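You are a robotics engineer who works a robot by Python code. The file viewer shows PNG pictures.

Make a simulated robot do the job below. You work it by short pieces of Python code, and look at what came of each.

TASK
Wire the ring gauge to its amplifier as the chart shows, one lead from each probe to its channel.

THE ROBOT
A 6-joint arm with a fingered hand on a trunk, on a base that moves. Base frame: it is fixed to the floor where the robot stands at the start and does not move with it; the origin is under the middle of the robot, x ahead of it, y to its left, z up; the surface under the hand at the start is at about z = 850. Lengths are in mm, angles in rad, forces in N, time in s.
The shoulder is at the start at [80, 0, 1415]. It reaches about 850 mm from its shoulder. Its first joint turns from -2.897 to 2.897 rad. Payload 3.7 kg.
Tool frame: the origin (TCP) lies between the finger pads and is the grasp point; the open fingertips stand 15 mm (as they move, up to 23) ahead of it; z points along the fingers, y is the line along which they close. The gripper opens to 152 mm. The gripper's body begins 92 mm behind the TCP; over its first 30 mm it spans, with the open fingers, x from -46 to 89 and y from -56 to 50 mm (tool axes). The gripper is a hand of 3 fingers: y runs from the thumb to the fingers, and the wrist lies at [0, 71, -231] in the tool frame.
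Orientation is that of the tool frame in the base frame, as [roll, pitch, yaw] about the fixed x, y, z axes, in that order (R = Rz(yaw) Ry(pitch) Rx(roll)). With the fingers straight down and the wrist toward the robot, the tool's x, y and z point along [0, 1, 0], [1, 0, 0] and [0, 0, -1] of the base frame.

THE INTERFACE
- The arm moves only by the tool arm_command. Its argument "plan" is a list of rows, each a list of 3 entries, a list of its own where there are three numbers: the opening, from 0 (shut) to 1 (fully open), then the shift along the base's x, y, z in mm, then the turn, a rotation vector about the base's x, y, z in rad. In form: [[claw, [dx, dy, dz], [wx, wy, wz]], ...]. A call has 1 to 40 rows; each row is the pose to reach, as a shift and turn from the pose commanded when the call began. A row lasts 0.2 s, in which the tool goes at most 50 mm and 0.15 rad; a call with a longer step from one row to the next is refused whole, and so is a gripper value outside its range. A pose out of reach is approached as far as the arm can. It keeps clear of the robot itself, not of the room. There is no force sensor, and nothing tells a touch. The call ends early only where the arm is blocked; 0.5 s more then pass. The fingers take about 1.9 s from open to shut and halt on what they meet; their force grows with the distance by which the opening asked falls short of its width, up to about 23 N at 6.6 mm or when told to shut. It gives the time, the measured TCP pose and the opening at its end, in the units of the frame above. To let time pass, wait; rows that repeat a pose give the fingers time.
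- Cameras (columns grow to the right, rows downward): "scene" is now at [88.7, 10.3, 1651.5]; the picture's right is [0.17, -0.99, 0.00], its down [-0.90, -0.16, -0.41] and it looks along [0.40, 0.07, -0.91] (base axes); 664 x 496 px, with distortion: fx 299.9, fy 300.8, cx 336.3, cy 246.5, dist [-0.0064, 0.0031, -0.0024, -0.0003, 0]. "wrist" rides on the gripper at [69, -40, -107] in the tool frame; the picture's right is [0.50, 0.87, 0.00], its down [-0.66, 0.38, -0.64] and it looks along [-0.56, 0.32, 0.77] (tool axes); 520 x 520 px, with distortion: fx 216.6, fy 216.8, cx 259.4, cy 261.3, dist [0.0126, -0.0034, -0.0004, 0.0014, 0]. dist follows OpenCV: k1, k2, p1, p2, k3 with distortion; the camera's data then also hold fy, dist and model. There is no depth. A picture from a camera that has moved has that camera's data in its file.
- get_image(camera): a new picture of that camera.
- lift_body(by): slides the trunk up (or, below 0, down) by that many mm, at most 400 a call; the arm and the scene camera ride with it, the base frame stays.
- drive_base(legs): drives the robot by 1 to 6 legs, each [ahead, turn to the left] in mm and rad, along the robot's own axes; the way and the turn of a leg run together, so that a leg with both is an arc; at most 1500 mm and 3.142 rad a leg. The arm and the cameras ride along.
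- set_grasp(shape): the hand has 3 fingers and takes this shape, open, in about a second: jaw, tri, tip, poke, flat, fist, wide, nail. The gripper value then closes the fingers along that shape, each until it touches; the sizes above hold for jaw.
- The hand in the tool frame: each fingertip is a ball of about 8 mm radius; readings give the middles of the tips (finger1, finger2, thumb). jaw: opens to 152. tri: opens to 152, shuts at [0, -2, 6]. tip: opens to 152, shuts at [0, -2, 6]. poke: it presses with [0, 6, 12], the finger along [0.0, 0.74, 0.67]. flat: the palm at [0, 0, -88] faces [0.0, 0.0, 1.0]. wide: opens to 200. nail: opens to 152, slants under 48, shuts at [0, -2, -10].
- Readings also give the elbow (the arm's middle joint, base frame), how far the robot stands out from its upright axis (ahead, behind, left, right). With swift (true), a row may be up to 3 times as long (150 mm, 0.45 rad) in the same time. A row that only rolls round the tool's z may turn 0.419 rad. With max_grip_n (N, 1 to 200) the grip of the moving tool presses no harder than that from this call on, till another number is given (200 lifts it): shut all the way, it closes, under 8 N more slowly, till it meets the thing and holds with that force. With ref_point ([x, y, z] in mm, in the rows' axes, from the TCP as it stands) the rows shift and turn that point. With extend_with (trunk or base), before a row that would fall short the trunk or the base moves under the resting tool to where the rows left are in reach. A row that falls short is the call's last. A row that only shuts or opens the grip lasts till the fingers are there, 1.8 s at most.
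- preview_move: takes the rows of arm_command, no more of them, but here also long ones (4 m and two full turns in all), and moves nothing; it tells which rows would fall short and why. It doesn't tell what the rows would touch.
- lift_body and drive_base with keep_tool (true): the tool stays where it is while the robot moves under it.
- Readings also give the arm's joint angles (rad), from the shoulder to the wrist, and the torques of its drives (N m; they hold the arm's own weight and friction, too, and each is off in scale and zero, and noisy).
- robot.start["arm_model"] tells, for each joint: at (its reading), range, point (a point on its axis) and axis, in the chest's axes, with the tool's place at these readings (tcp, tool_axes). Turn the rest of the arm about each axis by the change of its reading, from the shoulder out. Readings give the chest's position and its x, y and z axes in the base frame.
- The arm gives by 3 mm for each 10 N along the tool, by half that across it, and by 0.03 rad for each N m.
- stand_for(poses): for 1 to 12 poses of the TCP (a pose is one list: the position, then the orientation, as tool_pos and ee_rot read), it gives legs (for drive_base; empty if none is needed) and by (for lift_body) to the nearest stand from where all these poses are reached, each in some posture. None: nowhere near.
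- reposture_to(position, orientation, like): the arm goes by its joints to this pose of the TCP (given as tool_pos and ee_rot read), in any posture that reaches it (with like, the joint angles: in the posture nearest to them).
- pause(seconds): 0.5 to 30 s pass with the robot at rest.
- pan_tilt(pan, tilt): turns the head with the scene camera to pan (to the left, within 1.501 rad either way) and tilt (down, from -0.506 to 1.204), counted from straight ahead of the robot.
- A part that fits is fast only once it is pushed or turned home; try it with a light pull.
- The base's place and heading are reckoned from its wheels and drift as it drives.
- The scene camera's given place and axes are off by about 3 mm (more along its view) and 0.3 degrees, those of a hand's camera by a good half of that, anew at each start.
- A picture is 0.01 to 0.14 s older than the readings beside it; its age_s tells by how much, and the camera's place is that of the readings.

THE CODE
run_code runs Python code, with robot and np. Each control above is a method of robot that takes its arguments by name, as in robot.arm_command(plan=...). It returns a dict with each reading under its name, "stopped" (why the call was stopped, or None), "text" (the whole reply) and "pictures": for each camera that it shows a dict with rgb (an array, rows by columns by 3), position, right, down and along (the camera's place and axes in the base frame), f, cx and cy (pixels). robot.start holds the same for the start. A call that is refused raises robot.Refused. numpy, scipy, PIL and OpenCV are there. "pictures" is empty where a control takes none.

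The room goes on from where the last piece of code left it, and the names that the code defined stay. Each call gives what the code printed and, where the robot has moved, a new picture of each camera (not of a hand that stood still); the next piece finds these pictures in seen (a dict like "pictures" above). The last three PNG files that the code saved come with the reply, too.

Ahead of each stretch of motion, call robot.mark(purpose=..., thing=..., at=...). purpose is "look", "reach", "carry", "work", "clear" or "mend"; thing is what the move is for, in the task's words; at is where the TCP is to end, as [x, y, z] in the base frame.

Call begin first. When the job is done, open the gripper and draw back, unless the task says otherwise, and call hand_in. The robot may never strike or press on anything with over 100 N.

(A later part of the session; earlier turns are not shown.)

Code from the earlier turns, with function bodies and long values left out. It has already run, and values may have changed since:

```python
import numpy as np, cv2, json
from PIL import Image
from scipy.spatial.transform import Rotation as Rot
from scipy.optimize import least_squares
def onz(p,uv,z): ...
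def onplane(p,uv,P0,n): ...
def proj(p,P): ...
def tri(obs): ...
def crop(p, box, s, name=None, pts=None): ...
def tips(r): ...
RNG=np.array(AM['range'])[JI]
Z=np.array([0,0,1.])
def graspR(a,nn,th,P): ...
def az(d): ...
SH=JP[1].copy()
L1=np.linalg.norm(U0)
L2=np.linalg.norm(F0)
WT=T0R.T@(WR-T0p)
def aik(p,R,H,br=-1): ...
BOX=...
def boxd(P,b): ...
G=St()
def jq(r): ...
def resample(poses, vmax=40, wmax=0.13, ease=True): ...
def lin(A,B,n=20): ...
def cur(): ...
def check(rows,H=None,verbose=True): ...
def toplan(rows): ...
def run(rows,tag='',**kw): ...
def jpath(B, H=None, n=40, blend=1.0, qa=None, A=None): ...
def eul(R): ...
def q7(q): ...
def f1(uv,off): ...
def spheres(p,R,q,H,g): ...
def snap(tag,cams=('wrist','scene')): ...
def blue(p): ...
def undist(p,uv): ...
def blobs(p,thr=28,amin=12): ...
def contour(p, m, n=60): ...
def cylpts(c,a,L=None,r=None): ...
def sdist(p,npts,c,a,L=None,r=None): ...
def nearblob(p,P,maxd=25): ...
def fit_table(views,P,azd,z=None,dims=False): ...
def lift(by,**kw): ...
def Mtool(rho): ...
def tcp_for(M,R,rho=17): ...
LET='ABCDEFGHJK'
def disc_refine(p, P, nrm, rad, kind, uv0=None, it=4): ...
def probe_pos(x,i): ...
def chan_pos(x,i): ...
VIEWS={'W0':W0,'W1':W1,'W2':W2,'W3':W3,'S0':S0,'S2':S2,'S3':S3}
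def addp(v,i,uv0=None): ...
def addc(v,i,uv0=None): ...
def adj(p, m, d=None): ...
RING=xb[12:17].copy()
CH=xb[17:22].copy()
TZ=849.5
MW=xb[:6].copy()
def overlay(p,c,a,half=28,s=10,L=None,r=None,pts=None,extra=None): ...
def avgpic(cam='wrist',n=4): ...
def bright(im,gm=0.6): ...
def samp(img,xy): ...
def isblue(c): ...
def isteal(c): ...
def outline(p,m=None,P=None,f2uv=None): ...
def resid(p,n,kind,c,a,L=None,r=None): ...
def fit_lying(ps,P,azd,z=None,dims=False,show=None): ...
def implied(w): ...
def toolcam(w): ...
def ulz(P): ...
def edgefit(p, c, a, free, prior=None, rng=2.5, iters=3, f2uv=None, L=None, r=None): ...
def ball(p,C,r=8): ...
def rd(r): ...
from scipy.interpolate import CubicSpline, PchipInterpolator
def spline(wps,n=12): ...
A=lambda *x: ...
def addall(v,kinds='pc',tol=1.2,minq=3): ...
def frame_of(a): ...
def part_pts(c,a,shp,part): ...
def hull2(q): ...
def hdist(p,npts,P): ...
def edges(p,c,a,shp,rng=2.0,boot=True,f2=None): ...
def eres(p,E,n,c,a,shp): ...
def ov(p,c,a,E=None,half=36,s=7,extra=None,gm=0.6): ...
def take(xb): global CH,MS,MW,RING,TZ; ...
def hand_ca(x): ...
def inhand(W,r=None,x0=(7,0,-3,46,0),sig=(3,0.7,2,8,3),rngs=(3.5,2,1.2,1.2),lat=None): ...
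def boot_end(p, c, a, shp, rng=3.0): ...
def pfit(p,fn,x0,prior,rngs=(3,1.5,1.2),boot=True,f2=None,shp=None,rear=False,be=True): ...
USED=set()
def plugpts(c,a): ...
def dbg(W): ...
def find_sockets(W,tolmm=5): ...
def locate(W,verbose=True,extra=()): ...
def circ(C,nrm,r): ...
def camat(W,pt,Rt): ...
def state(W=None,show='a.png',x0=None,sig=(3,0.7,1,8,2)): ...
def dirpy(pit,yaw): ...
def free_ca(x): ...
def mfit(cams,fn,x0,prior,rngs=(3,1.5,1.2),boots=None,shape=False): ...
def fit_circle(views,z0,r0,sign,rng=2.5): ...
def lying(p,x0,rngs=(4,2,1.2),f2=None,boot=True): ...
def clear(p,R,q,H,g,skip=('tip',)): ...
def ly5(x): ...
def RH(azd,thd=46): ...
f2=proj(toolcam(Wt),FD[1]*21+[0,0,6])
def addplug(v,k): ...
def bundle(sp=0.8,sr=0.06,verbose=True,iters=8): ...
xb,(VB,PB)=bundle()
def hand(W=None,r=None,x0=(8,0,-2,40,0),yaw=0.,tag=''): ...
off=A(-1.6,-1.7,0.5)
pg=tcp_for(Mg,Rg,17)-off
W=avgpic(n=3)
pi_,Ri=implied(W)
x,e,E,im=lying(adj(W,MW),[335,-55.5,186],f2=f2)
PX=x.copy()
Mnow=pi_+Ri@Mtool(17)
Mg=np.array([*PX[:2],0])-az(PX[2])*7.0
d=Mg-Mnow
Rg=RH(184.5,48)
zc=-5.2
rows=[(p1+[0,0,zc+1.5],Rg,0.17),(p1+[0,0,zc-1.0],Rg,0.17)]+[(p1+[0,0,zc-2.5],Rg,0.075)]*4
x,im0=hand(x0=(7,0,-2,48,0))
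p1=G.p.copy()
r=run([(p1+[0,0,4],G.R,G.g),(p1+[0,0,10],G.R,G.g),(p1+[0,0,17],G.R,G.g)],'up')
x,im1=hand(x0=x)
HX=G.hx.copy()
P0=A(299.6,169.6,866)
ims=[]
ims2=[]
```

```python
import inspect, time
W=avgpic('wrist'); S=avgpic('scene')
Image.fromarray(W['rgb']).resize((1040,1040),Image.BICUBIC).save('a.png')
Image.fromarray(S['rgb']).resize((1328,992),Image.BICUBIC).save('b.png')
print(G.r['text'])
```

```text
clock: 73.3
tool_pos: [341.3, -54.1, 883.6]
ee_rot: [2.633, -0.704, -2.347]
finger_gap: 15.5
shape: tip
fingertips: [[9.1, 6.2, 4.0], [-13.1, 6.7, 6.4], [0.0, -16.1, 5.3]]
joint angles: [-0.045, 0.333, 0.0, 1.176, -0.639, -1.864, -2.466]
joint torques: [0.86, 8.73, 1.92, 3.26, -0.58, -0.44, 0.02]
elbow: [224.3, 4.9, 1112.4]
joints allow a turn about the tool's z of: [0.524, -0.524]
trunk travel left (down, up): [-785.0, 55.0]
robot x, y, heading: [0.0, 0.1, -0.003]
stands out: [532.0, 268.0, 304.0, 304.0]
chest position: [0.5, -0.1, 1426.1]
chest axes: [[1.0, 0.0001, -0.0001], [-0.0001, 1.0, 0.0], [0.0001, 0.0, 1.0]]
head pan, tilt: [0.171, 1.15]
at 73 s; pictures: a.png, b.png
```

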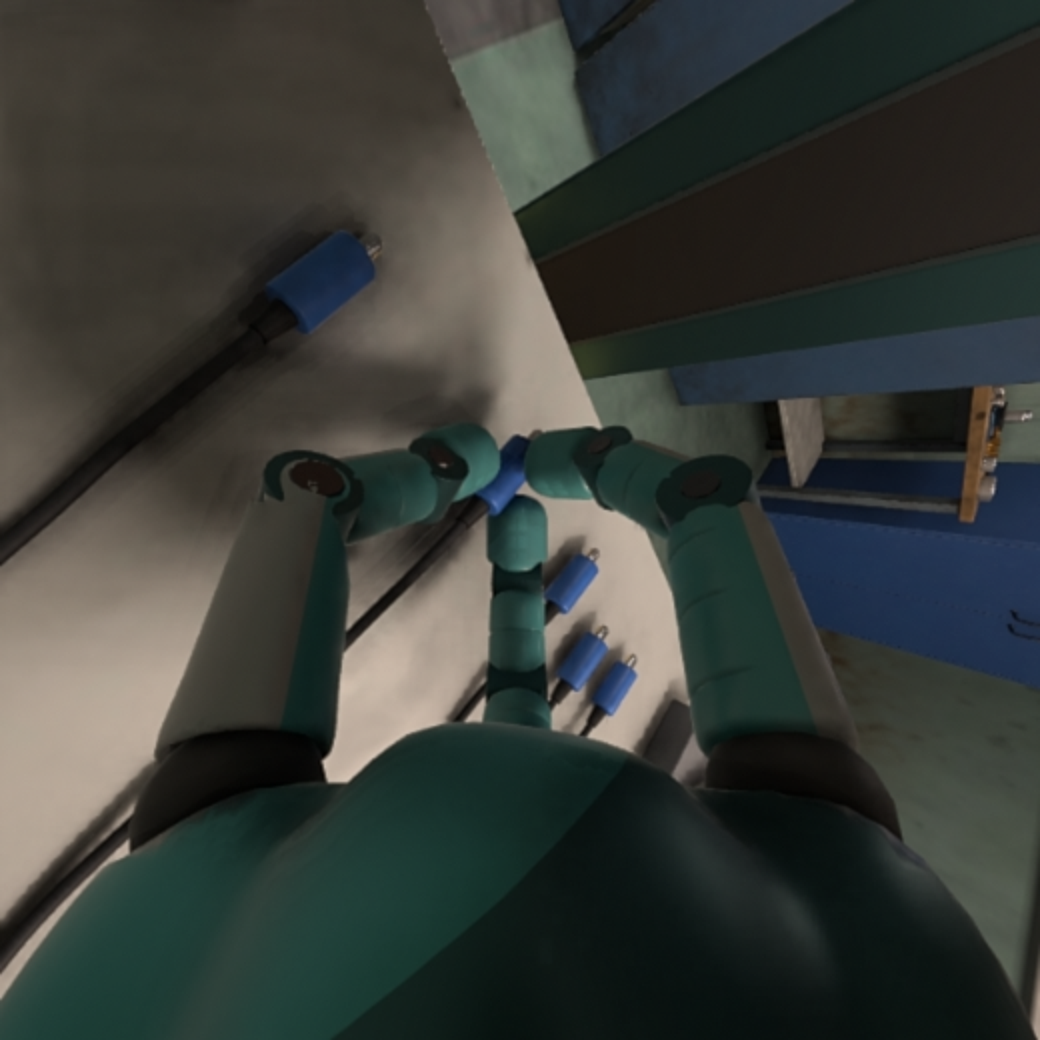

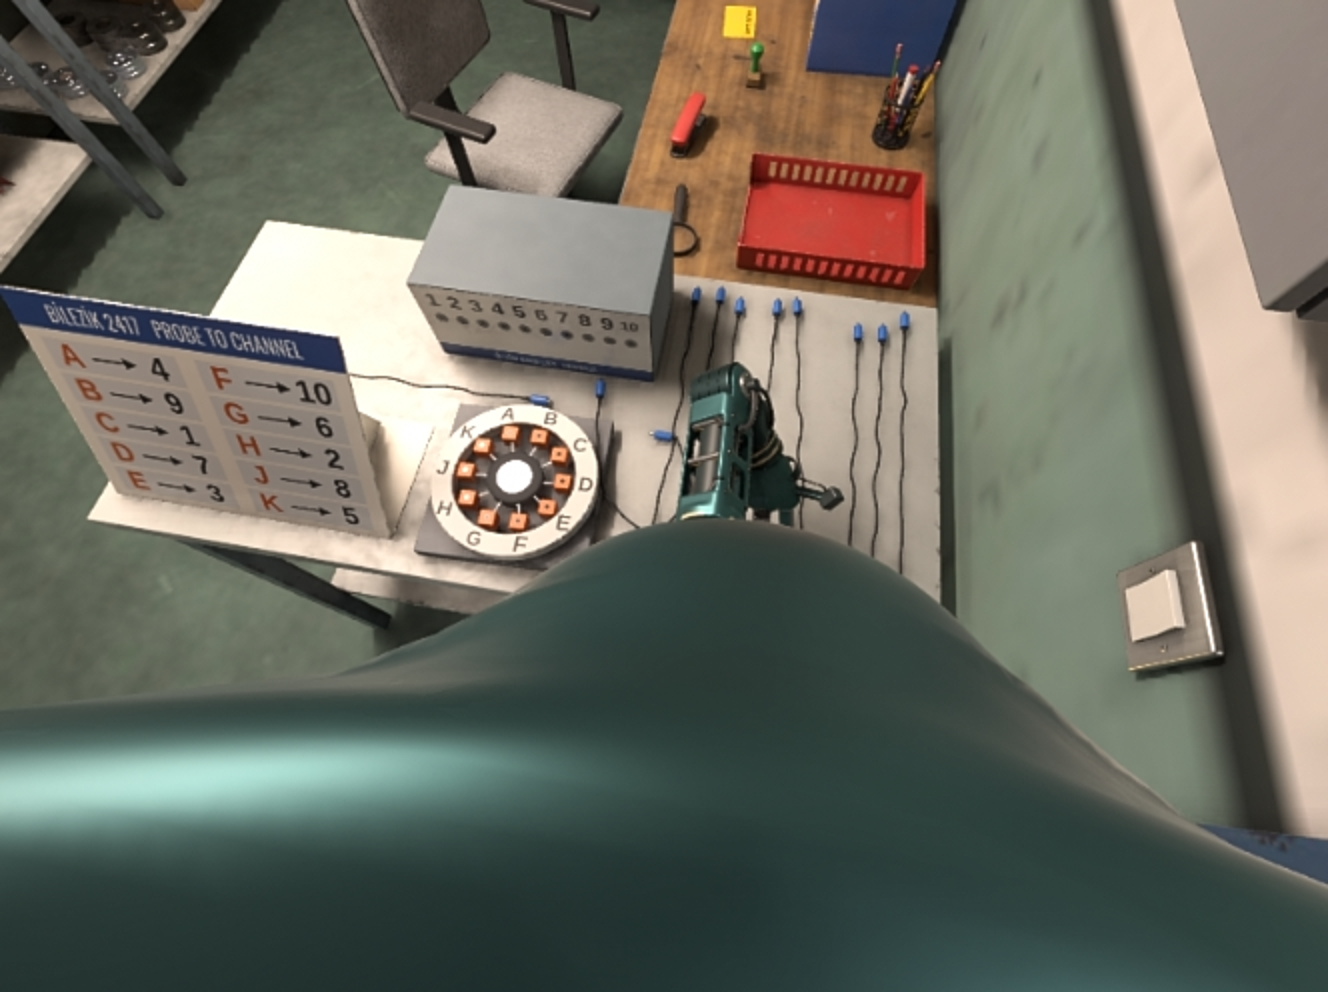

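```python
pc=lambda x:np.array([[x[0],x[1],x[2]]])+np.array([[0,0,0],[x[3],0,0],[x[3],x[3],0],[0,x[3],0]])@Rot.from_euler('z',x[4],degrees=True).as_matrix().T
X,res=tri([(VB['Ws'],(340,302)),(VB['W2'],(0,0))][:1]+[(VB['Ws'],(340,302))]) if False else (None,None)
print('far right',tri([(VB['W2'],(58,297)),(VB['Wr'],(202,342)),(VB['S3'],(287,275.5))][:2]))
for z in (866,868,870,872): print(z,onz(VB['Ws'],(340,302),z),onz(VB['W2'],(58,297),z),onz(VB['Wr'],(202,342),z),onz(VB['S3'],(287,275.5),z))
print('bottom',onz(VB['Ws'],(328.5,298.5),TZ))
x=[297,170,869,241,0]; C=pc(x)
tiles=[]
for k,p in VB.items():
    for j in (0,1):
        d=(C[j]-p['position'])@p['along']; uv=proj(p,C[j]); h,w=p['rgb'].shape[:2]
        if d>30 and 20<uv[0]<w-20 and 20<uv[1]<h-20:
            box=(int(uv[0])-20,int(uv[1])-20,int(uv[0])+20,int(uv[1])+20)
            im=bright(crop(p,box,6,pts=[uv,proj(p,C[j]*[1,1,0]+[0,0,TZ])]),0.6).copy(); cv2.putText(im,'%s c%d %d,%d'%(k,j,box[0],box[1]),(3,14),0,0.5,(255,255,0),1); tiles.append(im)
while len(tiles)%6: tiles.append(tiles[0]*0)
Image.fromarray(np.vstack([np.hstack(tiles[i:i+6]) for i in range(0,len(tiles),6)])).save('a.png')
```

```text
far right (array([538.57, 179.99, 870.7 ]), array([-0.7 , -0.45, -0.25,  0.38]))
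866 [294.72 179.23 866.  ] [537.01 181.3  866.  ] [539.5 176.5 866. ] [301.75 170.01 866.  ]
868 [296.63 175.56 868.  ] [537.32 180.77 868.  ] [539.2  178.02 868.  ] [301.15 169.55 868.  ]
870 [298.54 171.89 870.  ] [537.63 180.23 870.  ] [538.9  179.54 870.  ] [300.54 169.09 870.  ]
872 [300.45 168.22 872.  ] [537.93 179.69 872.  ] [538.6  181.06 872.  ] [299.94 168.63 872.  ]
bottom [298.63 170.62 850.74]
at 73 s; pictures: a.png
```

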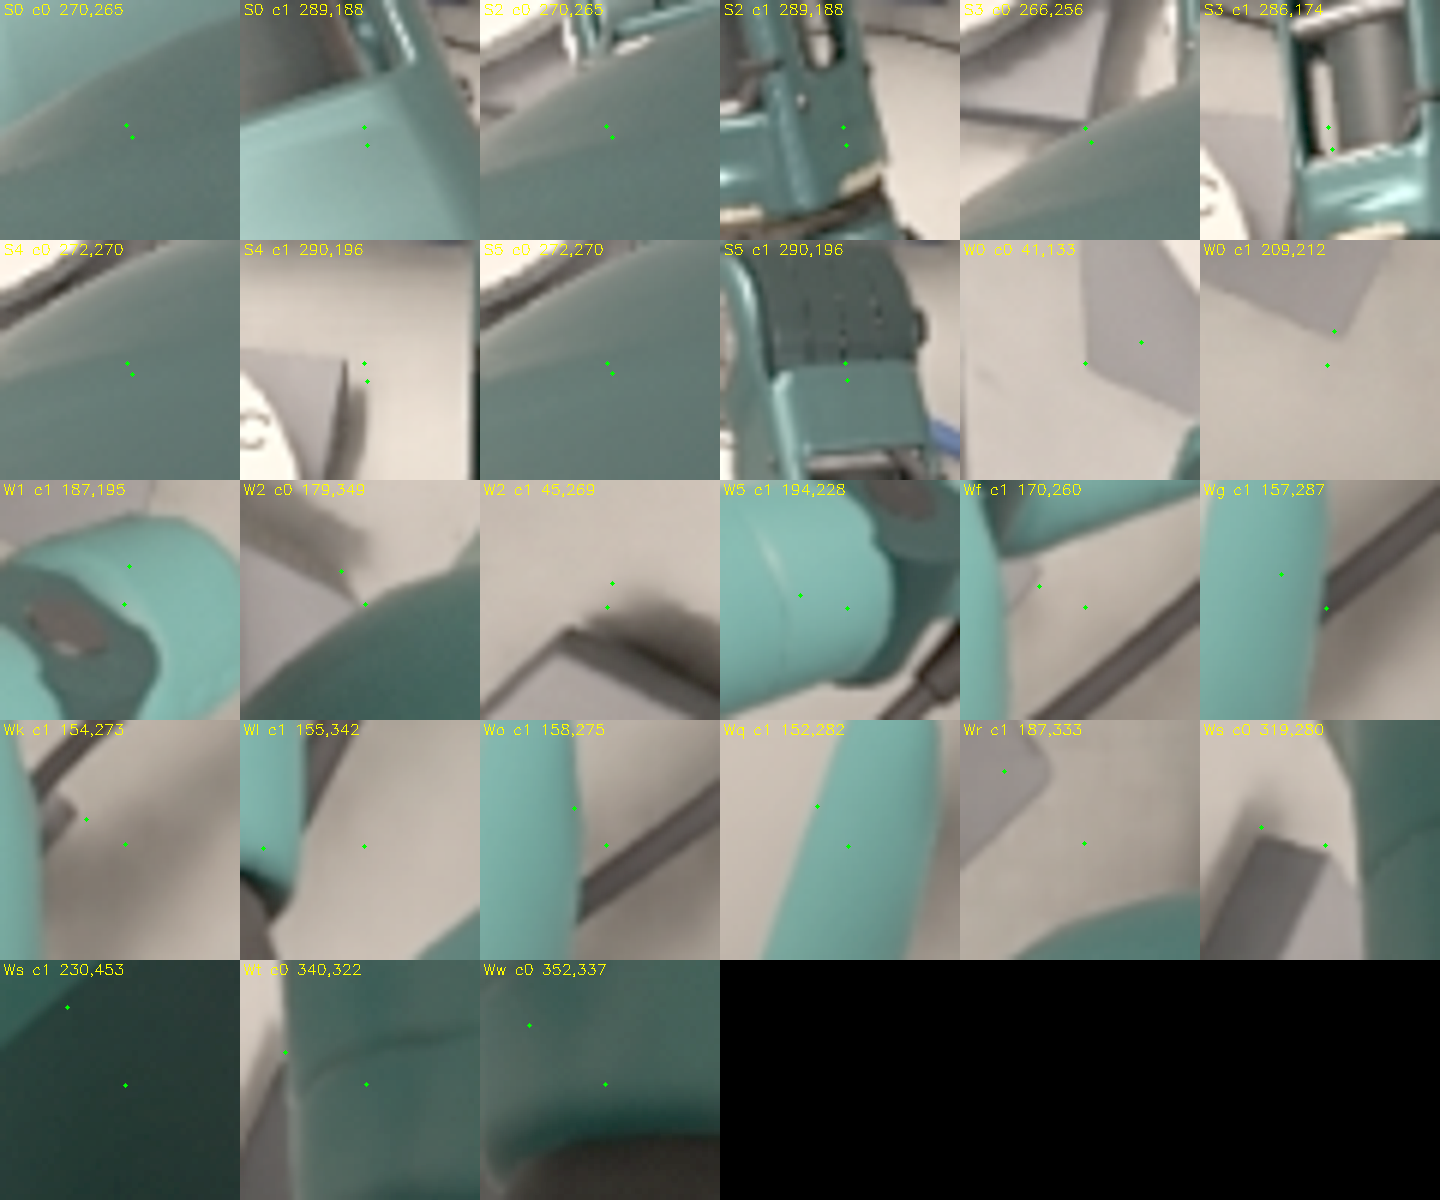

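```python
PZ=870.7; RP=Rot.from_euler('z',2.3,degrees=True).as_matrix()
CN=np.r_[RING[:2],PZ]+RP@[-120,-120,0]; CF=np.r_[RING[:2],PZ]+RP@[120,-120,0]; print(CN,CF)
BOX['plate']=((299,178,840),(538,412,870.7)); BOX['amp']=((627,137,840),(850,486,1008))
for nm,C,azs in (('near',CN,(20,45,70,92)),('far',CF,(80,92,110,135))):
  for a_ in azs:
    s=''
    for th in (48,60,72):
        R=RH(a_,th); p=tcp_for(C+[0,0,4],R)
        s+=' | th%d'%th
        for H in (1340,1380,1426,1470):
            q,m=aik(p,R,H); s+=' %.2f'%m
        q,m=aik(p,R,1426); cl=clear(p,R,q,1426,0.11); s+=' q7 %.1f amp %d tab %d'%(q[5],cl['amp'][0],cl['table'][0])
    print(nm,a_,s)
print('probe K poses')
for th in (60,72,90):
  for n_ in range(-180,180,30):
    R=graspR(-Z,az(n_),np.radians(th),'P3'); s=''
    for i in (9,2,5,7):
        p=tcp_for(probe_pos(RING,i)+[0,0,21],R); q,m=aik(p,R,1426); cl=clear(p,R,q,1426,0.11) 
        s+=' | %s m %.2f q7 %.1f chart %d amp %d'%(LET[i],m,q[5] if q is not None else 0,cl['chart'][0],cl['amp'][0])
    print(th,n_,s)
```

```text
[298.51 169.62 870.7 ] [538.31 179.25 870.7 ]
near 20  | th48 0.19 0.34 0.52 0.66 q7 0.8 amp 304 tab 20 | th60 0.27 0.43 0.55 0.61 q7 0.6 amp 312 tab 17 | th72 0.41 0.47 0.54 0.61 q7 0.3 amp 320 tab 13
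near 45  | th48 0.13 0.25 0.38 0.50 q7 0.2 amp 308 tab 20 | th60 0.27 0.37 0.48 0.58 q7 -0.2 amp 311 tab 17 | th72 0.33 0.41 0.49 0.58 q7 -0.5 amp 311 tab 13
near 70  | th48 -0.25 -0.13 0.00 0.14 q7 -0.2 amp 293 tab 20 | th60 -0.17 -0.07 0.06 0.18 q7 -0.5 amp 295 tab 17 | th72 -0.12 -0.03 0.08 0.21 q7 -0.8 amp 295 tab 13
near 92  | th48 -0.46 -0.34 -0.19 -0.04 q7 -0.6 amp 243 tab 20 | th60 -0.40 -0.28 -0.14 0.01 q7 -0.8 amp 253 tab 17 | th72 -0.35 -0.24 -0.10 0.07 q7 -1.0 amp 266 tab 13
Traceback (most recent call last):
  File "code84", line 12, in <module>
    q,m=aik(p,R,1426); cl=clear(p,R,q,1426,0.11); s+=' q7 %.1f amp %d tab %d'%(q[5],cl['amp'][0],cl['table'][0])
                                                                               ~^^^
TypeError: 'NoneType' object is not subscriptable
at 73 s; pictures: none, as the robot has not moved
```

```python
for nm,C,azs in (('near',CN,(-20,0,20,45,60)),('far',CF,(70,80,92,110,135))):
  for a_ in azs:
    s=''
    for th in (48,60,72):
        R=RH(a_,th); p=tcp_for(C+[0,0,4],R)
        s+=' | th%d'%th
        for H in (1300,1340,1380,1426):
            q,m=aik(p,R,H); s+=' %.2f'%m
        q,m=aik(p,R,1340); cl=clear(p,R,q,1340,0.11); s+=' q7 %.1f amp %d tab %d'%(q[5] if q is not None else 9,cl['amp'][0],cl['table'][0])
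    print(nm,a_,s)
print('probe poses')
for th in (60,72,90):
  for n_ in range(-180,180,30):
    R=graspR(-Z,az(n_),np.radians(th),'P3'); s=''
    for i in (9,2,5,7):
        p=tcp_for(probe_pos(RING,i)+[0,0,21],R); q,m=aik(p,R,1426); cl=clear(p,R,q,1426,0.11) 
        s+=' | %s m %.2f q7 %.1f chart %d amp %d'%(LET[i],m,q[5] if q is not None else 9,cl['chart'][0],cl['amp'][0])
    print(th,n_,s)
```

```text
near -20  | th48 0.16 0.29 0.43 0.52 q7 2.3 amp 304 tab 20 | th60 0.28 0.42 0.38 0.25 q7 2.5 amp 312 tab 17 | th72 0.44 0.33 0.20 0.04 q7 2.7 amp 320 tab 13
near 0  | th48 0.07 0.21 0.35 0.53 q7 1.8 amp 303 tab 20 | th60 0.16 0.31 0.46 0.64 q7 2.1 amp 311 tab 17 | th72 0.31 0.46 0.39 0.20 q7 2.5 amp 320 tab 13
near 20  | th48 0.05 0.19 0.34 0.52 q7 1.0 amp 304 tab 20 | th60 0.12 0.27 0.43 0.55 q7 0.9 amp 312 tab 17 | th72 0.25 0.41 0.47 0.54 q7 0.7 amp 320 tab 13
near 45  | th48 0.01 0.13 0.25 0.38 q7 0.4 amp 308 tab 20 | th60 0.17 0.27 0.37 0.48 q7 0.1 amp 311 tab 17 | th72 0.25 0.33 0.41 0.49 q7 -0.3 amp 311 tab 13
near 60  | th48 -0.23 -0.12 -0.00 0.13 q7 0.2 amp 303 tab 20 | th60 -0.12 -0.03 0.08 0.19 q7 -0.1 amp 303 tab 17 | th72 -0.06 0.02 0.11 0.21 q7 -0.4 amp 303 tab 13
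far 70  | th48 -0.18 -0.07 0.06 0.23 q7 -0.2 amp 54 tab 20 | th60 -0.08 0.03 0.15 0.11 q7 -0.3 amp 56 tab 17 | th72 0.02 0.12 0.20 -0.16 q7 -0.6 amp 56 tab 13
far 80  | th48 -0.22 -0.09 0.06 -0.04 q7 -0.4 amp 44 tab 20 | th60 -0.13 -0.01 0.13 -0.20 q7 -0.6 amp 45 tab 17 | th72 -0.04 0.11 -0.14 -0.44 q7 -0.8 amp 45 tab 13
far 92  | th48 -0.22 -0.05 -0.05 -0.30 q7 -0.7 amp 34 tab 20 | th60 -0.12 -0.03 -0.24 -0.51 q7 9.0 amp 34 tab 17 | th72 -0.05 -0.26 -0.49 -0.78 q7 9.0 amp 34 tab 13
far 110  | th48 -0.09 -0.25 -0.43 -0.67 q7 9.0 amp 17 tab 20 | th60 -0.31 -0.49 -0.69 -0.94 q7 9.0 amp 17 tab 17 | th72 -0.58 -0.78 -0.99 -1.25 q7 9.0 amp 18 tab 13
far 135  | th48 -0.53 -0.68 -0.85 -1.07 q7 9.0 amp -18 tab 20 | th60 -0.85 -1.02 -1.20 -1.43 q7 9.0 amp -18 tab 17 | th72 -1.18 -1.36 -1.56 -1.80 q7 9.0 amp -13 tab 13
probe poses
60 -180  | K m 0.28 q7 -0.9 chart -12 amp 166 | C m 0.31 q7 -1.1 chart 101 amp 161 | F m 0.03 q7 -1.0 chart 103 amp 270 | H m 0.09 q7 -0.9 chart 34 amp 248
60 -150  | K m 0.71 q7 -1.3 chart 58 amp 150 | C m 0.81 q7 -1.5 chart 169 amp 145 | F m 0.52 q7 -1.3 chart 137 amp 254 | H m 0.52 q7 -1.3 chart 58 amp 232
60 -120  | K m 0.97 q7 -2.0 chart 74 amp 131 | C m 0.61 q7 -2.4 chart 186 amp 127 | F m 0.56 q7 -1.9 chart 155 amp 236 | H m 0.78 q7 -1.8 chart 76 amp 213
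60 -90  | K m -0.08 q7 -3.1 chart 92 amp 84 | C m 0.13 q7 2.9 chart 204 amp 79 | F m -0.13 q7 -3.1 chart 171 amp 188 | H m 0.13 q7 -2.9 chart 92 amp 166
60 -60  | K m 0.55 q7 2.4 chart 105 amp 42 | C m 0.65 q7 2.3 chart 204 amp 37 | F m 0.46 q7 2.5 chart 155 amp 146 | H m 0.37 q7 2.6 chart 77 amp 124
60 -30  | K m -0.11 q7 9.0 chart 90 amp 29 | C m 0.21 q7 1.9 chart 187 amp 25 | F m 0.40 q7 2.2 chart 137 amp 134 | H m 0.56 q7 2.2 chart 58 amp 111
60 0  | K m -0.79 q7 9.0 chart 71 amp 43 | C m -0.43 q7 9.0 chart 169 amp 41 | F m 0.13 q7 1.8 chart 100 amp 106 | H m -0.16 q7 9.0 chart 47 amp 89
60 30  | K m -1.27 q7 9.0 chart 57 amp 42 | C m -0.79 q7 9.0 chart 127 amp 40 | F m -0.11 q7 9.0 chart 47 amp 98 | H m -0.67 q7 9.0 chart 2 amp 82
60 60  | K m -1.47 q7 9.0 chart 22 amp 55 | C m -0.88 q7 9.0 chart 78 amp 53 | F m -0.30 q7 9.0 chart 35 amp 126 | H m -0.93 q7 9.0 chart -22 amp 108
60 90  | K m -1.36 q7 9.0 chart -22 amp 100 | C m -0.67 q7 9.0 chart 82 amp 95 | F m -0.22 q7 9.0 chart -23 amp 188 | H m -0.89 q7 9.0 chart -36 amp 169
60 120  | K m -0.97 q7 9.0 chart -25 amp 131 | C m -0.21 q7 9.0 chart 6 amp 127 | F m -0.32 q7 0.1 chart -35 amp 236 | H m -0.57 q7 9.0 chart -48 amp 213
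60 150  | K m -0.34 q7 9.0 chart -48 amp 150 | C m -0.04 q7 -0.7 chart 31 amp 145 | F m -0.28 q7 -0.6 chart 16 amp 254 | H m -0.02 q7 9.0 chart -34 amp 232
72 -180  | K m 0.26 q7 -1.1 chart -12 amp 162 | C m 0.25 q7 -1.3 chart 101 amp 157 | F m -0.00 q7 -1.2 chart 81 amp 266 | H m 0.06 q7 -1.1 chart 1 amp 244
72 -150  | K m 0.59 q7 -1.6 chart 54 amp 141 | C m 0.65 q7 -1.8 chart 166 amp 137 | F m 0.40 q7 -1.6 chart 132 amp 246 | H m 0.41 q7 -1.5 chart 53 amp 223
72 -120  | K m 0.87 q7 -2.1 chart 66 amp 126 | C m 0.58 q7 -2.4 chart 178 amp 122 | F m 0.57 q7 -2.1 chart 147 amp 231 | H m 0.82 q7 -2.0 chart 68 amp 208
72 -90  | K m 0.06 q7 -2.9 chart 85 amp 84 | C m -0.04 q7 3.0 chart 198 amp 79 | F m 0.07 q7 -2.9 chart 167 amp 188 | H m 0.24 q7 -2.8 chart 88 amp 166
72 -60  | K m 0.40 q7 2.6 chart 101 amp 52 | C m 0.55 q7 2.4 chart 198 amp 47 | F m 0.34 q7 2.7 chart 147 amp 156 | H m 0.23 q7 2.8 chart 68 amp 133
72 -30  | K m 0.28 q7 2.0 chart 83 amp 47 | C m 0.42 q7 2.0 chart 178 amp 42 | F m 0.43 q7 2.2 chart 132 amp 150 | H m 0.60 q7 2.3 chart 53 amp 128
72 0  | K m -0.33 q7 9.0 chart 64 amp 70 | C m 0.11 q7 1.5 chart 166 amp 65 | F m 0.14 q7 1.9 chart 93 amp 156 | H m 0.33 q7 1.8 chart 40 amp 139
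72 30  | K m -0.77 q7 9.0 chart 57 amp 80 | C m -0.29 q7 9.0 chart 122 amp 77 | F m -0.08 q7 1.4 chart 56 amp 144 | H m -0.17 q7 9.0 chart -14 amp 127
72 60  | K m -0.99 q7 9.0 chart 12 amp 89 | C m -0.42 q7 9.0 chart 89 amp 87 | F m -0.22 q7 1.0 chart 51 amp 159 | H m -0.44 q7 9.0 chart -22 amp 142
72 90  | K m -0.96 q7 9.0 chart -8 amp 118 | C m -0.30 q7 9.0 chart 104 amp 115 | F m -0.35 q7 0.5 chart 17 amp 201 | H m -0.46 q7 9.0 chart -30 amp 182
72 120  | K m -0.69 q7 9.0 chart -3 amp 126 | C m -0.09 q7 -0.2 chart 48 amp 122 | F m -0.41 q7 -0.1 chart 1 amp 231 | H m -0.25 q7 9.0 chart -48 amp 208
72 150  | K m -0.21 q7 9.0 chart -48 amp 141 | C m -0.06 q7 -0.9 chart 52 amp 137 | F m -0.29 q7 -0.7 chart 21 amp 246 | H m -0.10 q7 -0.5 chart -48 amp 223
90 -180  | K m 0.18 q7 -1.2 chart -3 amp 134 | C m 0.15 q7 -1.5 chart 104 amp 129 | F m -0.08 q7 -1.4 chart 73 amp 237 | H m 0.03 q7 -1.2 chart -1 amp 215
90 -150  | K m 0.47 q7 -1.7 chart 23 amp 129 | C m 0.43 q7 -2.0 chart 133 amp 124 | F m 0.21 q7 -1.8 chart 103 amp 233 | H m 0.27 q7 -1.7 chart 26 amp 211
90 -120  | K m 0.71 q7 -2.3 chart 56 amp 119 | C m 0.50 q7 -2.5 chart 167 amp 114 | F m 0.51 q7 -2.3 chart 134 amp 223 | H m 0.55 q7 -2.2 chart 55 amp 201
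90 -90  | K m 0.14 q7 -2.9 chart 66 amp 88 | C m -0.11 q7 -3.1 chart 174 amp 84 | F m 0.15 q7 -2.8 chart 136 amp 190 | H m 0.26 q7 -2.7 chart 57 amp 168
90 -60  | K m 0.24 q7 2.8 chart 67 amp 74 | C m 0.44 q7 2.6 chart 174 amp 69 | F m 0.19 q7 2.8 chart 134 amp 175 | H m 0.09 q7 2.9 chart 55 amp 153
90 -30  | K m 0.69 q7 2.2 chart 66 amp 81 | C m 0.48 q7 2.0 chart 167 amp 77 | F m 0.51 q7 2.3 chart 124 amp 183 | H m 0.64 q7 2.3 chart 45 amp 161
90 0  | K m 0.36 q7 1.6 chart 55 amp 106 | C m 0.22 q7 1.6 chart 154 amp 102 | F m 0.23 q7 1.8 chart 89 amp 210 | H m 0.39 q7 1.9 chart 15 amp 188
90 30  | K m -0.02 q7 9.0 chart 39 amp 114 | C m -0.00 q7 1.1 chart 120 amp 109 | F m -0.05 q7 1.4 chart 74 amp 208 | H m 0.14 q7 1.4 chart -5 amp 190
90 60  | K m -0.28 q7 9.0 chart 5 amp 121 | C m -0.14 q7 0.6 chart 114 amp 117 | F m -0.27 q7 0.9 chart 82 amp 203 | H m -0.04 q7 0.9 chart 3 amp 185
90 90  | K m -0.40 q7 9.0 chart 27 amp 121 | C m -0.20 q7 0.1 chart 140 amp 117 | F m -0.42 q7 0.4 chart 91 amp 214 | H m -0.13 q7 0.4 chart 22 amp 196
90 120  | K m -0.36 q7 9.0 chart 42 amp 119 | C m -0.19 q7 -0.5 chart 121 amp 114 | F m -0.43 q7 -0.3 chart 66 amp 223 | H m -0.16 q7 -0.2 chart -7 amp 201
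90 150  | K m -0.17 q7 9.0 chart 8 amp 129 | C m -0.07 q7 -1.1 chart 98 amp 124 | F m -0.31 q7 -0.9 chart 60 amp 233 | H m -0.13 q7 -0.7 chart -12 amp 211
at 73 s; pictures: none, as the robot has not moved
```

```python
def bump(d,h,pw=1.0):
    n=len(d)-1; return [(p+Z*h*np.sin(np.pi*(i/n)**pw),R,g) for i,(p,R,g) in enumerate(d)]
def prev(rows):
    r=robot.preview_move(plan=toplan(rows[-40:] if len(rows)>40 else rows)); print('preview:',r['text'][:400].replace('\n',' | '))
R=RH(47,48); hov=(tcp_for(CN+[0,0,6.8+2.4+10],R,16.5),R,G.g)
for bl in (1.0,0.5,0.0):
    d=bump(jpath(hov,blend=bl),35,0.8); rows=resample(d,vmax=35,wmax=0.13); check(rows)
    print(np.array([np.r_[p,R@hand_ca(HX)[1]] for p,R,g in rows[::3]]))
R2=RH(47,68); fin=(tcp_for(CN+[0,0,6.8-6],R2,16),R2,G.g)
d=bump(jpath(hov,blend=0.5),35,0.8); rows=resample(d,vmax=35,wmax=0.13)
prev(rows+resample(lin(hov,fin)))
```

```text
rows 22 margin 0.07 max dq 0.14 q end [-0.13 -0.4   2.04  0.72 -1.71  0.17] {'table': (-9, 'knuck', 5), 'plate': (10, 'knuck', 18), 'ring': (22, 'knuck', 14)}
[[342.56 -44.4  880.97  -1.    -0.03  -0.03]
 [341.28  13.71 861.88  -0.93   0.28  -0.23]
 [345.21  67.18 855.4   -0.74   0.6   -0.31]
 [349.45 109.98 859.91  -0.46   0.85  -0.27]
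 [349.22 139.36 870.57  -0.12   0.98  -0.16]
 [340.5  156.47 882.55   0.22   0.97  -0.04]
 [320.51 165.63 893.23   0.52   0.85   0.02]
 [299.05 170.31 900.26   0.68   0.73   0.01]]
rows 22 margin -0.05 max dq 0.14 q end [-0.13 -0.4   2.04  0.72 -1.71  0.17] {'table': (21, 'knuck', 0), 'plate': (24, 'knuck', 19), 'ring': (43, 'knuck', 20)}
[[342.54 -46.48 885.41  -1.    -0.03  -0.03]
 [338.64  -1.04 886.35  -0.93   0.28  -0.23]
 [337.36  42.08 888.83  -0.74   0.6   -0.31]
 [336.23  79.85 893.03  -0.46   0.85  -0.27]
 [332.86 110.9  897.2   -0.12   0.98  -0.16]
 [325.26 135.78 899.76   0.22   0.97  -0.04]
 [312.04 156.61 900.35   0.52   0.85   0.02]
 [299.07 170.27 900.25   0.68   0.73   0.01]]
rows 22 margin -0.17 max dq 0.15 q end [-0.13 -0.4   2.04  0.72 -1.71  0.17] {'table': (26, 'knuck', 0), 'plate': (29, 'knuck', 20), 'ring': (43, 'knuck', 21)}
[[342.51 -48.55 889.84  -1.    -0.03  -0.03]
 [336.01 -15.79 910.83  -0.93   0.28  -0.23]
 [329.5   16.97 922.26  -0.74   0.6   -0.31]
 [323.    49.73 926.15  -0.46   0.85  -0.27]
 [316.51  82.44 923.83  -0.12   0.98  -0.16]
 [310.03 115.08 916.98   0.22   0.97  -0.04]
 [303.58 147.59 907.47   0.52   0.85   0.02]
 [299.08 170.24 900.25   0.68   0.73   0.01]]
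preview: would fall short: row 5, 6, 7, 8, 9, 10, 11, 12, 13, 14, 15, 16, 17, 18, 19, 20, 21, 22, 23, 24, 25 (row 5: joint 5 at its end (1 is at the shoulder); short by 5.0 mm and 0.035 rad; the last pose is in reach with the trunk moved by -650.0 mm; with extend_with the robot looks for a place from which the rows are in reach) | fingertips at the last pose, as now bent (base frame): [[300.0, 172.0, 890.0],
at 73 s; pictures: scene, wrist
```

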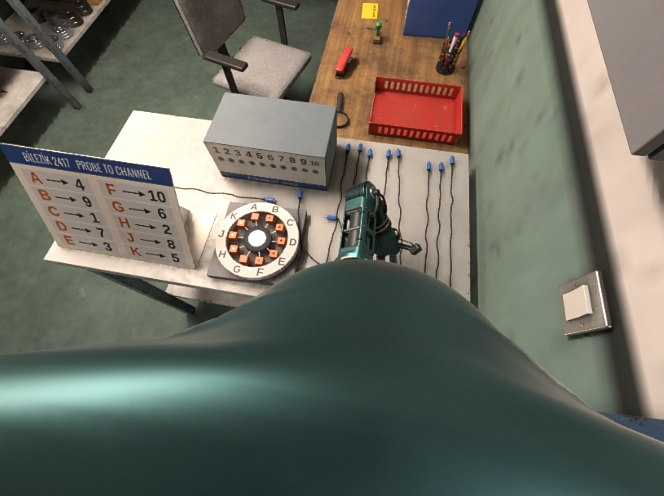

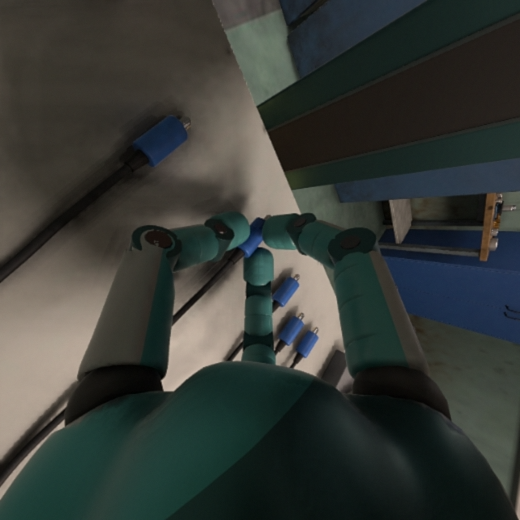

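```python
from scipy.sparse import lil_matrix
from scipy.interpolate import CubicSpline
def clr(p,R,q,H,g,skip=()):
    S=[s for s in spheres(p,R,q,H,g) if s[2] not in skip]; C=np.array([s[0] for s in S]); r=np.array([s[1] for s in S]); o=[]
    for k,b in BOX.items(): o.append((boxd(C,b)-r).min())
    o.append((np.hypot(np.maximum(np.linalg.norm(C[:,:2]-RING[:2],axis=1)-118,0),np.maximum(C[:,2]-895,0))-r).min())
    d=99.
    for kd,j in USED:
        P,ax=(probe_pos(RING,j),Z) if kd=='p' else (chan_pos(CH,j),-az(0))
        t=np.clip((C-P)@ax,0,45); d=min(d,(np.linalg.norm(C-P-np.outer(t,ax),axis=1)-7-r).min())
    return np.array(o+[d])
def softq(p,R,H):
    w=np.array(p)+R@WT-np.array([SH[0],SH[1],H+SH[2]]); d=np.linalg.norm(w); ex=max(0,d-(L1+L2-8))
    q,m=aik(p-w/d*ex,R,H); return q,ex
def smooth(dense,H=None,N=14,mq=0.13,mc=20,wp=8.,wr=0.5):
    H=G.H if H is None else H; n=len(dense)-1; K=[dense[int(round(i*n/N))] for i in range(N+1)]
    def poses(x):
        x=np.vstack([np.zeros(6),x.reshape(-1,6),np.zeros(6)])
        return [(k[0]+d[:3]*100,Rot.from_rotvec(d[3:]).as_matrix()@k[1],k[2]) for k,d in zip(K,x)],x
    e=[]
    for k in (K[0],K[-1]):
        q,_=softq(k[0],k[1],H); e.append((clr(k[0],k[1],q,H,k[2]),np.minimum(q-RNG[:,0],RNG[:,1]-q)))
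    def f(x):
        P,X=poses(x); Q=[softq(p,R,H) for p,R,g in P]; q=np.unwrap(np.array([a[0] for a in Q]),axis=0); out=[]
        for i in range(1,N):
            need=np.minimum(mc,np.minimum(e[0][0]+i*6,e[1][0]+(N-i)*6)); nq=np.minimum(mq,np.minimum(e[0][1]+i*.04,e[1][1]+(N-i)*.04))
            out.append(np.r_[X[i,:3]*100/wp/3,X[i,3:]/wr,(X[i-1]-2*X[i]+X[i+1])*[50,50,50,25,25,25],(q[i-1]-2*q[i]+q[i+1])*6,
              np.maximum(0,nq-np.minimum(q[i]-RNG[:,0],RNG[:,1]-q[i]))*60,Q[i][1]/2,np.maximum(0,need-clr(*P[i][:2],q[i],H,P[i][2]))/2])
        return np.concatenate(out)
    m=len(f(np.zeros(6*(N-1))))//(N-1); Sp=lil_matrix((m*(N-1),6*(N-1)),dtype=int)
    for i in range(N-1): Sp[i*m:(i+1)*m,max(0,i-1)*6:min(N-1,i+2)*6]=1
    s=least_squares(f,np.zeros(6*(N-1)),jac_sparsity=Sp,max_nfev=25,diff_step=None,x_scale=0.1)
    _,X=poses(s.x); ti=np.array([int(round(i*n/N)) for i in range(N+1)]); D=CubicSpline(ti,X)(np.arange(n+1))
    return [(k[0]+d[:3]*100,Rot.from_rotvec(d[3:]).as_matrix()@k[1],k[2]) for k,d in zip(dense,D)]
def route(B,via=(),A=None,H=None,n=56,**kw):
    # position along a spline through via; orientation by joint interpolation; then eased for limits and room
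    A=cur() if A is None else A; d=jpath(B,H=H,n=n,blend=0,A=A)
    Pw=np.array([A[0]]+[np.array(v,float) for v in via]+[B[0]]); t=np.r_[0,np.cumsum(np.linalg.norm(np.diff(Pw,axis=0),axis=1)**0.75+1e-3)]
    P=PchipInterpolator(t/t[-1],Pw)(np.linspace(0,1,n+1)); return smooth([(p,k[1],k[2]) for p,k in zip(P,d)],H=H,**kw)
t0=time.time()
d=route(hov,via=[(350,10,915),(335,120,920)]); rows=resample(d,vmax=35,wmax=0.13); check(rows); print(time.time()-t0)
print(np.array([np.r_[p,R@hand_ca(HX)[1],aik(p,R,G.H)[1]] for p,R,g in rows[::2]]))
_pm=robot.preview_move
prev(rows+resample(lin(hov,fin)))
```

```text
rows 25 margin 0.12 max dq 0.17 q end [-0.13 -0.4   2.04  0.72 -1.71  0.17] {'table': (22, 'knuck', 0), 'plate': (27, 'knuck', 22), 'ring': (43, 'knuck', 24)}
3.0080931186676025
[[344.61 -50.59 885.91  -1.    -0.06  -0.05   0.14]
 [348.03 -35.73 894.45  -0.96   0.04  -0.27   0.12]
 [350.36 -18.05 903.    -0.88   0.19  -0.42   0.13]
 [351.34   2.47 909.15  -0.78   0.4   -0.49   0.13]
 [350.79  25.06 911.51  -0.65   0.61  -0.46   0.14]
 [348.55  49.67 913.54  -0.5    0.78  -0.38   0.13]
 [345.1   74.32 915.31  -0.32   0.91  -0.26   0.13]
 [340.82  97.42 916.72  -0.13   0.98  -0.15   0.13]
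 [336.03 117.5  917.7    0.07   1.    -0.04   0.14]
 [329.22 134.51 916.46   0.26   0.96   0.03   0.16]
 [318.86 149.85 911.52   0.45   0.89   0.06   0.21]
 [306.35 163.47 904.45   0.61   0.79   0.04   0.26]
 [299.08 170.24 900.25   0.68   0.73   0.01   0.3 ]]
preview: would fall short: row 24, 25, 26, 27, 28 (row 24: the arm would meet the robot's body; short by 7.0 mm and 0.087 rad; the last pose is in reach with the trunk moved by -650.0 mm; with extend_with the robot looks for a place from which the rows are in reach) | fingertips at the last pose, as now bent (base frame): [[300.0, 172.0, 890.0], [306.0, 160.0, 872.0], [286.0, 178.0, 871.0]]
at 73 s; pictures: scene, wrist
```

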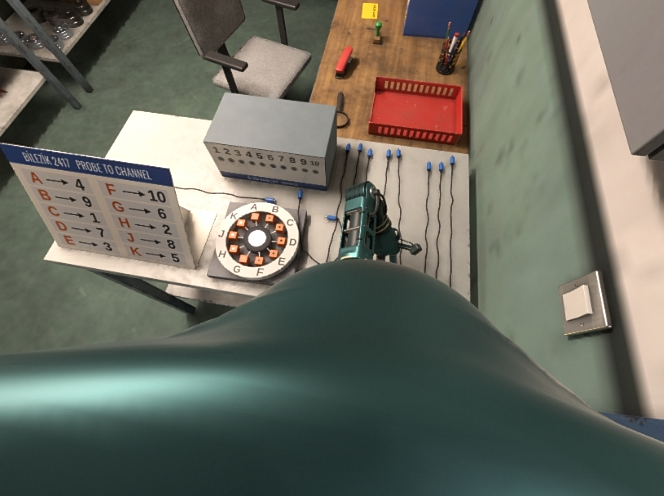

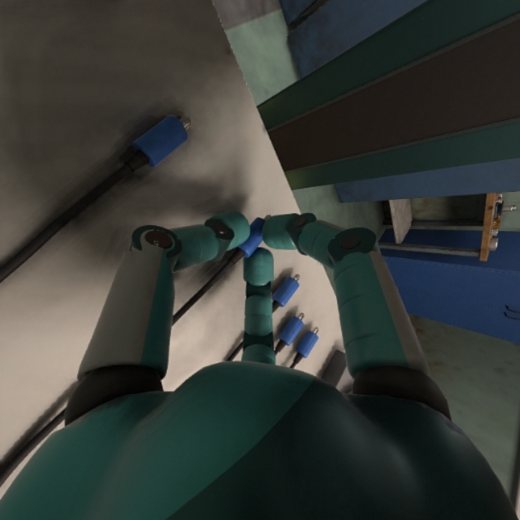

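```python
def prev1(B,via=()):
    rows=resample(route(B,via=via),vmax=120,wmax=0.3,ease=False)
    r=robot.preview_move(plan=toplan(rows)); return len(rows),r['text'][:150].replace('\n',' | ')
for a_,th in ((58,48),(58,68),(66,48),(66,68)):
    R=RH(a_,th); B=(tcp_for(CN+[0,0,2],R,16),R,G.g); print(a_,th,'%.2f'%aik(B[0],R,G.H)[1],prev1(B,[(350,10,915),(335,120,920)]))
CA=np.array([628.,137.5,1008.])
for a_ in (25,35,45,55):
    s=''
    for th in (48,58,68,78):
        R=RH(a_,th); p=tcp_for(CA+[0,0,3],R,16); s+=' | th%d'%th
        for H in (1390,1426,1470):
            q,m=aik(p,R,H); s+=' %.2f'%m
        s+=' q7 %.1f'%q[5]
    print(a_,s)
```

```text
58 48 0.16 (10, 'every row is in reach | fingertips at the last pose, as now bent (base frame): [[303.0, 178.0, 889.0], [307.0, 162.0, 873.0], [285.0, 176.0, 873.0]]')
58 68 0.25 (10, 'every row is in reach | fingertips at the last pose, as now bent (base frame): [[300.0, 173.0, 892.0], [307.0, 162.0, 873.0], [285.0, 175.0, 873.0]]')
66 48 0.06 (10, 'every row is in reach | fingertips at the last pose, as now bent (base frame): [[302.0, 179.0, 889.0], [308.0, 163.0, 873.0], [284.0, 174.0, 873.0]]')
66 68 0.13 (9, 'every row is in reach | fingertips at the last pose, as now bent (base frame): [[299.0, 173.0, 892.0], [308.0, 163.0, 873.0], [284.0, 174.0, 873.0]]')
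25  | th48 0.18 0.26 0.38 q7 0.5 | th58 0.32 0.41 0.52 q7 0.4 | th68 0.49 0.57 0.68 q7 0.2 | th78 0.65 0.73 0.82 q7 -0.1
35  | th48 0.08 0.17 0.28 q7 0.3 | th58 0.21 0.29 0.40 q7 0.2 | th68 0.34 0.42 0.52 q7 -0.0 | th78 0.48 0.54 0.63 q7 -0.3
45  | th48 -0.00 0.08 0.20 q7 0.1 | th58 0.10 0.18 0.29 q7 -0.0 | th68 0.21 0.29 0.39 q7 -0.2 | th78 0.32 0.39 0.40 q7 -0.4
55  | th48 -0.07 0.03 0.16 q7 -0.1 | th58 0.02 0.10 0.23 q7 -0.3 | th68 0.11 0.19 0.25 q7 -0.4 | th78 0.20 0.27 0.10 q7 -0.7
at 73 s; pictures: scene, wrist
```

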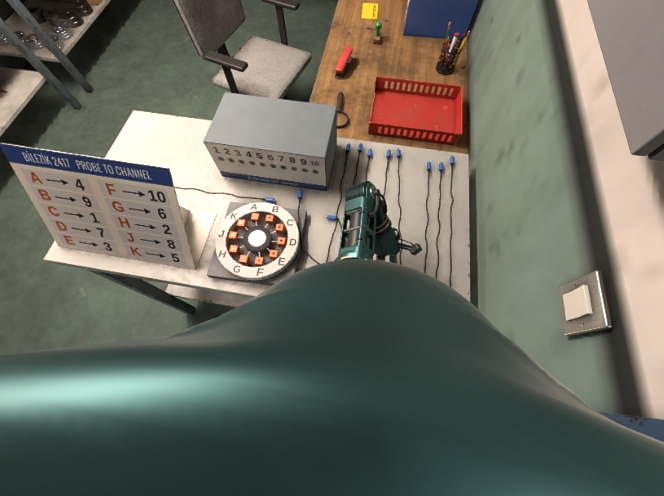

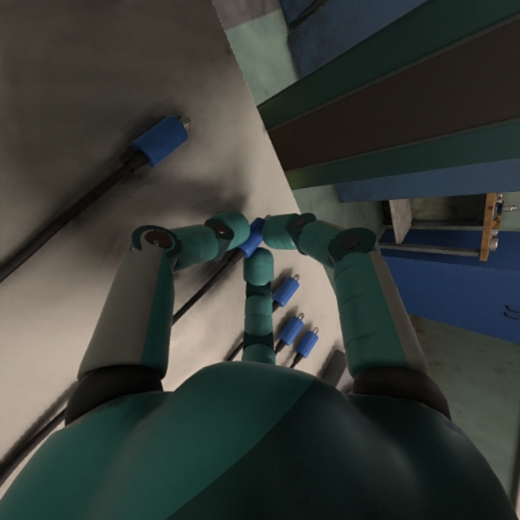

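```python
R=RH(58,48); M0=CN+[0,-2,0]; hov=(tcp_for(M0+[0,0,6.8+2.4+7],R,16.5),R,G.g)
d=route(hov,via=[(350,10,912),(335,120,916)]); rows=resample(d,vmax=35,wmax=0.13); check(rows)
robot.mark(purpose='carry',thing='lead for probe C (seat its plug in the fingers on the plate corner)',at=hov[0].tolist())
r=run(rows,'hover'); rd(r)
W=avgpic(); x,im=hand(W,x0=HX); pt,Rt=locate(W); cam=camat(W,pt,Rt)
ed=np.vstack([CN+RP@[s,0,0] for s in range(0,60,6)]+[CN+RP@[0,s,0] for s in range(0,60,6)]+[CN-[0,0,20]])
Image.fromarray(np.hstack([im,bright(crop(cam,(200,180,326,306),4,pts=proj(cam,ed)),0.6)])).save('a.png')
```

```text
rows 23 margin 0.12 max dq 0.17 q end [-0.06 -0.31  1.97  0.7  -1.89 -0.02] {'table': (22, 'knuck', 0), 'plate': (27, 'knuck', 20), 'ring': (42, 'knuck', 22)}
hover t 78.3 pos [297.3 167.1 898.9] err [-1.65 -1.23  1.65] rot err [ 0.23 -0.04  0.39] gap 15.3 H 1426.2 q [-0.04 -0.31  1.97  0.7  -1.9  -0.03]
   tips [[11.0, 0.8, 4.0], [-8.0, 12.4, 6.4], [-7.3, -12.8, 6.3]] pinch 25.1 gap 15.3 tq [0.99, 3.65, 2.03, 3.39, 1.03, -0.03, -0.01]
    hx [ 9.22  0.03 -3.51 48.63  0.04] res 0.21 n 58 delta -3.5 tip [ 9.77  0.05 31.37]
locate ['p3', 'p4', 'p5', 'p6', 'p7'] d [-0.35  0.25  1.7 ] sd [0.28 0.24 0.31] res 0.13 tool-cmd [-2.44 -1.34  1.98]
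at 78 s; pictures: scene, wrist, a.png
```

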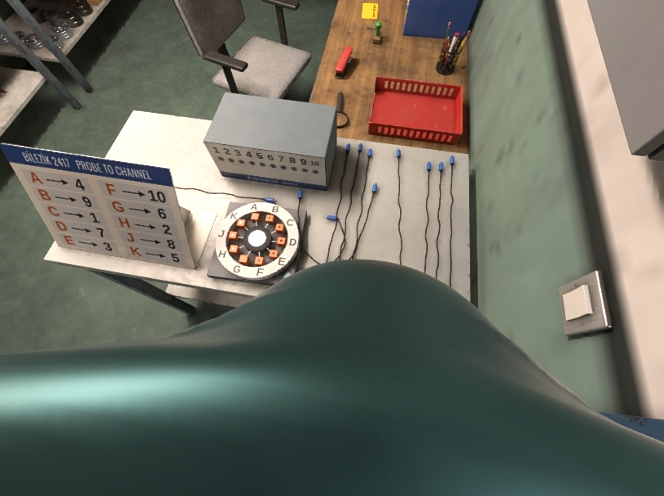

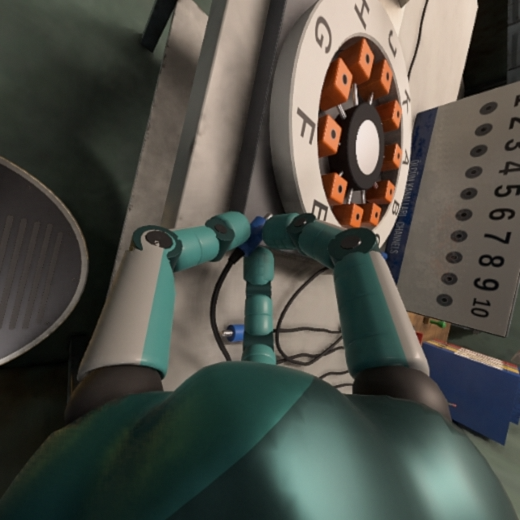

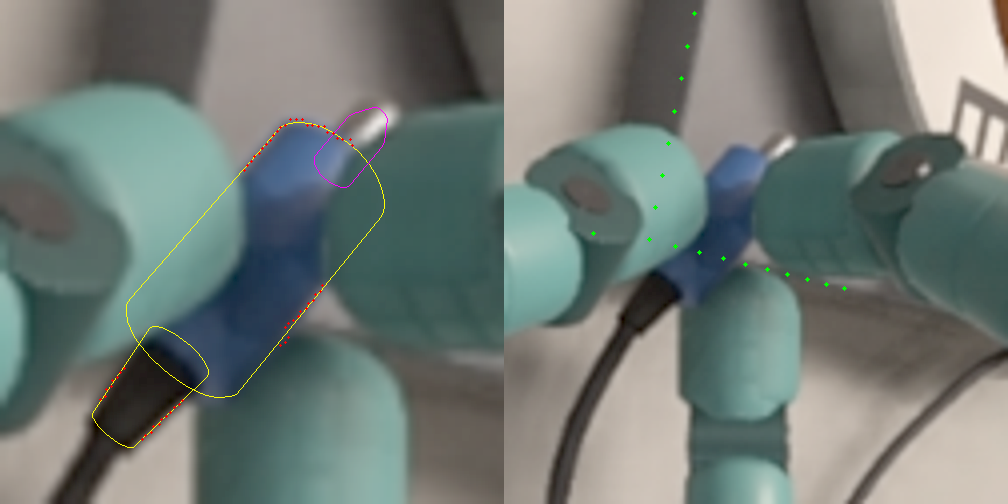

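```python
off=pt-G.p; a_=az(58)
def st(dz,fw,th,g=None): R=RH(58,th); return (tcp_for(M0+a_*fw+Z*dz,R,15.5)-off,R,G.g if g is None else g)
robot.mark(purpose='work',thing='seat the plug of lead C deeper in the fingers',at=st(1.5,1,68)[0].tolist())
r=run([st(13,-2,48),st(9.5,-2,50)],'touch')
r=run([st(7.5,-1.3,54),st(5.5,-0.5,59),st(3.5,0.3,64),st(1.5,1,68)],'press',max_grip_n=3); rd(r)
W=avgpic(); x,im=hand(W,x0=(6,0,3,66,0)); pt,Rt=locate(W); cam=camat(W,pt,Rt)
c,a=hand_ca(x); print('plug',pt+Rt@c,Rt@a)
Image.fromarray(np.hstack([im,bright(crop(cam,(200,180,326,306),4,pts=proj(cam,ed)),0.6)])).save('a.png')
```

```text
touch t 79.2 pos [299.  165.5 890.6] err [-0.97 -1.9   2.4 ] rot err [-0.02 -0.32 -0.17] gap 15.3 H 1426.7 q [-0.02 -0.32  1.93  0.7  -1.86 -0.1 ]
press t 80.4 pos [298.1 166.2 881.2] err [-1.82 -1.12  1.44] rot err [ 0.11 -0.27  0.15] gap 14.5 H 1426.6 q [ 0.22 -0.33  1.68  0.86 -1.76 -0.58]
   tips [[13.8, 0.6, 4.6], [-7.0, 11.9, 5.4], [-6.8, -12.6, 4.7]] pinch 24.5 gap 14.5 tq [1.28, 2.31, 1.97, 2.02, 0.32, -0.38, 0.25]
    hx [ 6.53 -0.05  7.92 72.98 -0.04] res 0.26 n 44 delta 6.7 tip [ 7.87 -0.07 30.49]
locate [] d [0. 0. 0.] sd [1. 1. 1.] res 0.00 tool-cmd [-1.04 -0.87  2.32]
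plug [304.03 174.79 879.86] [ 0.53  0.85 -0.08]
at 80 s; pictures: scene, wrist, a.png
```

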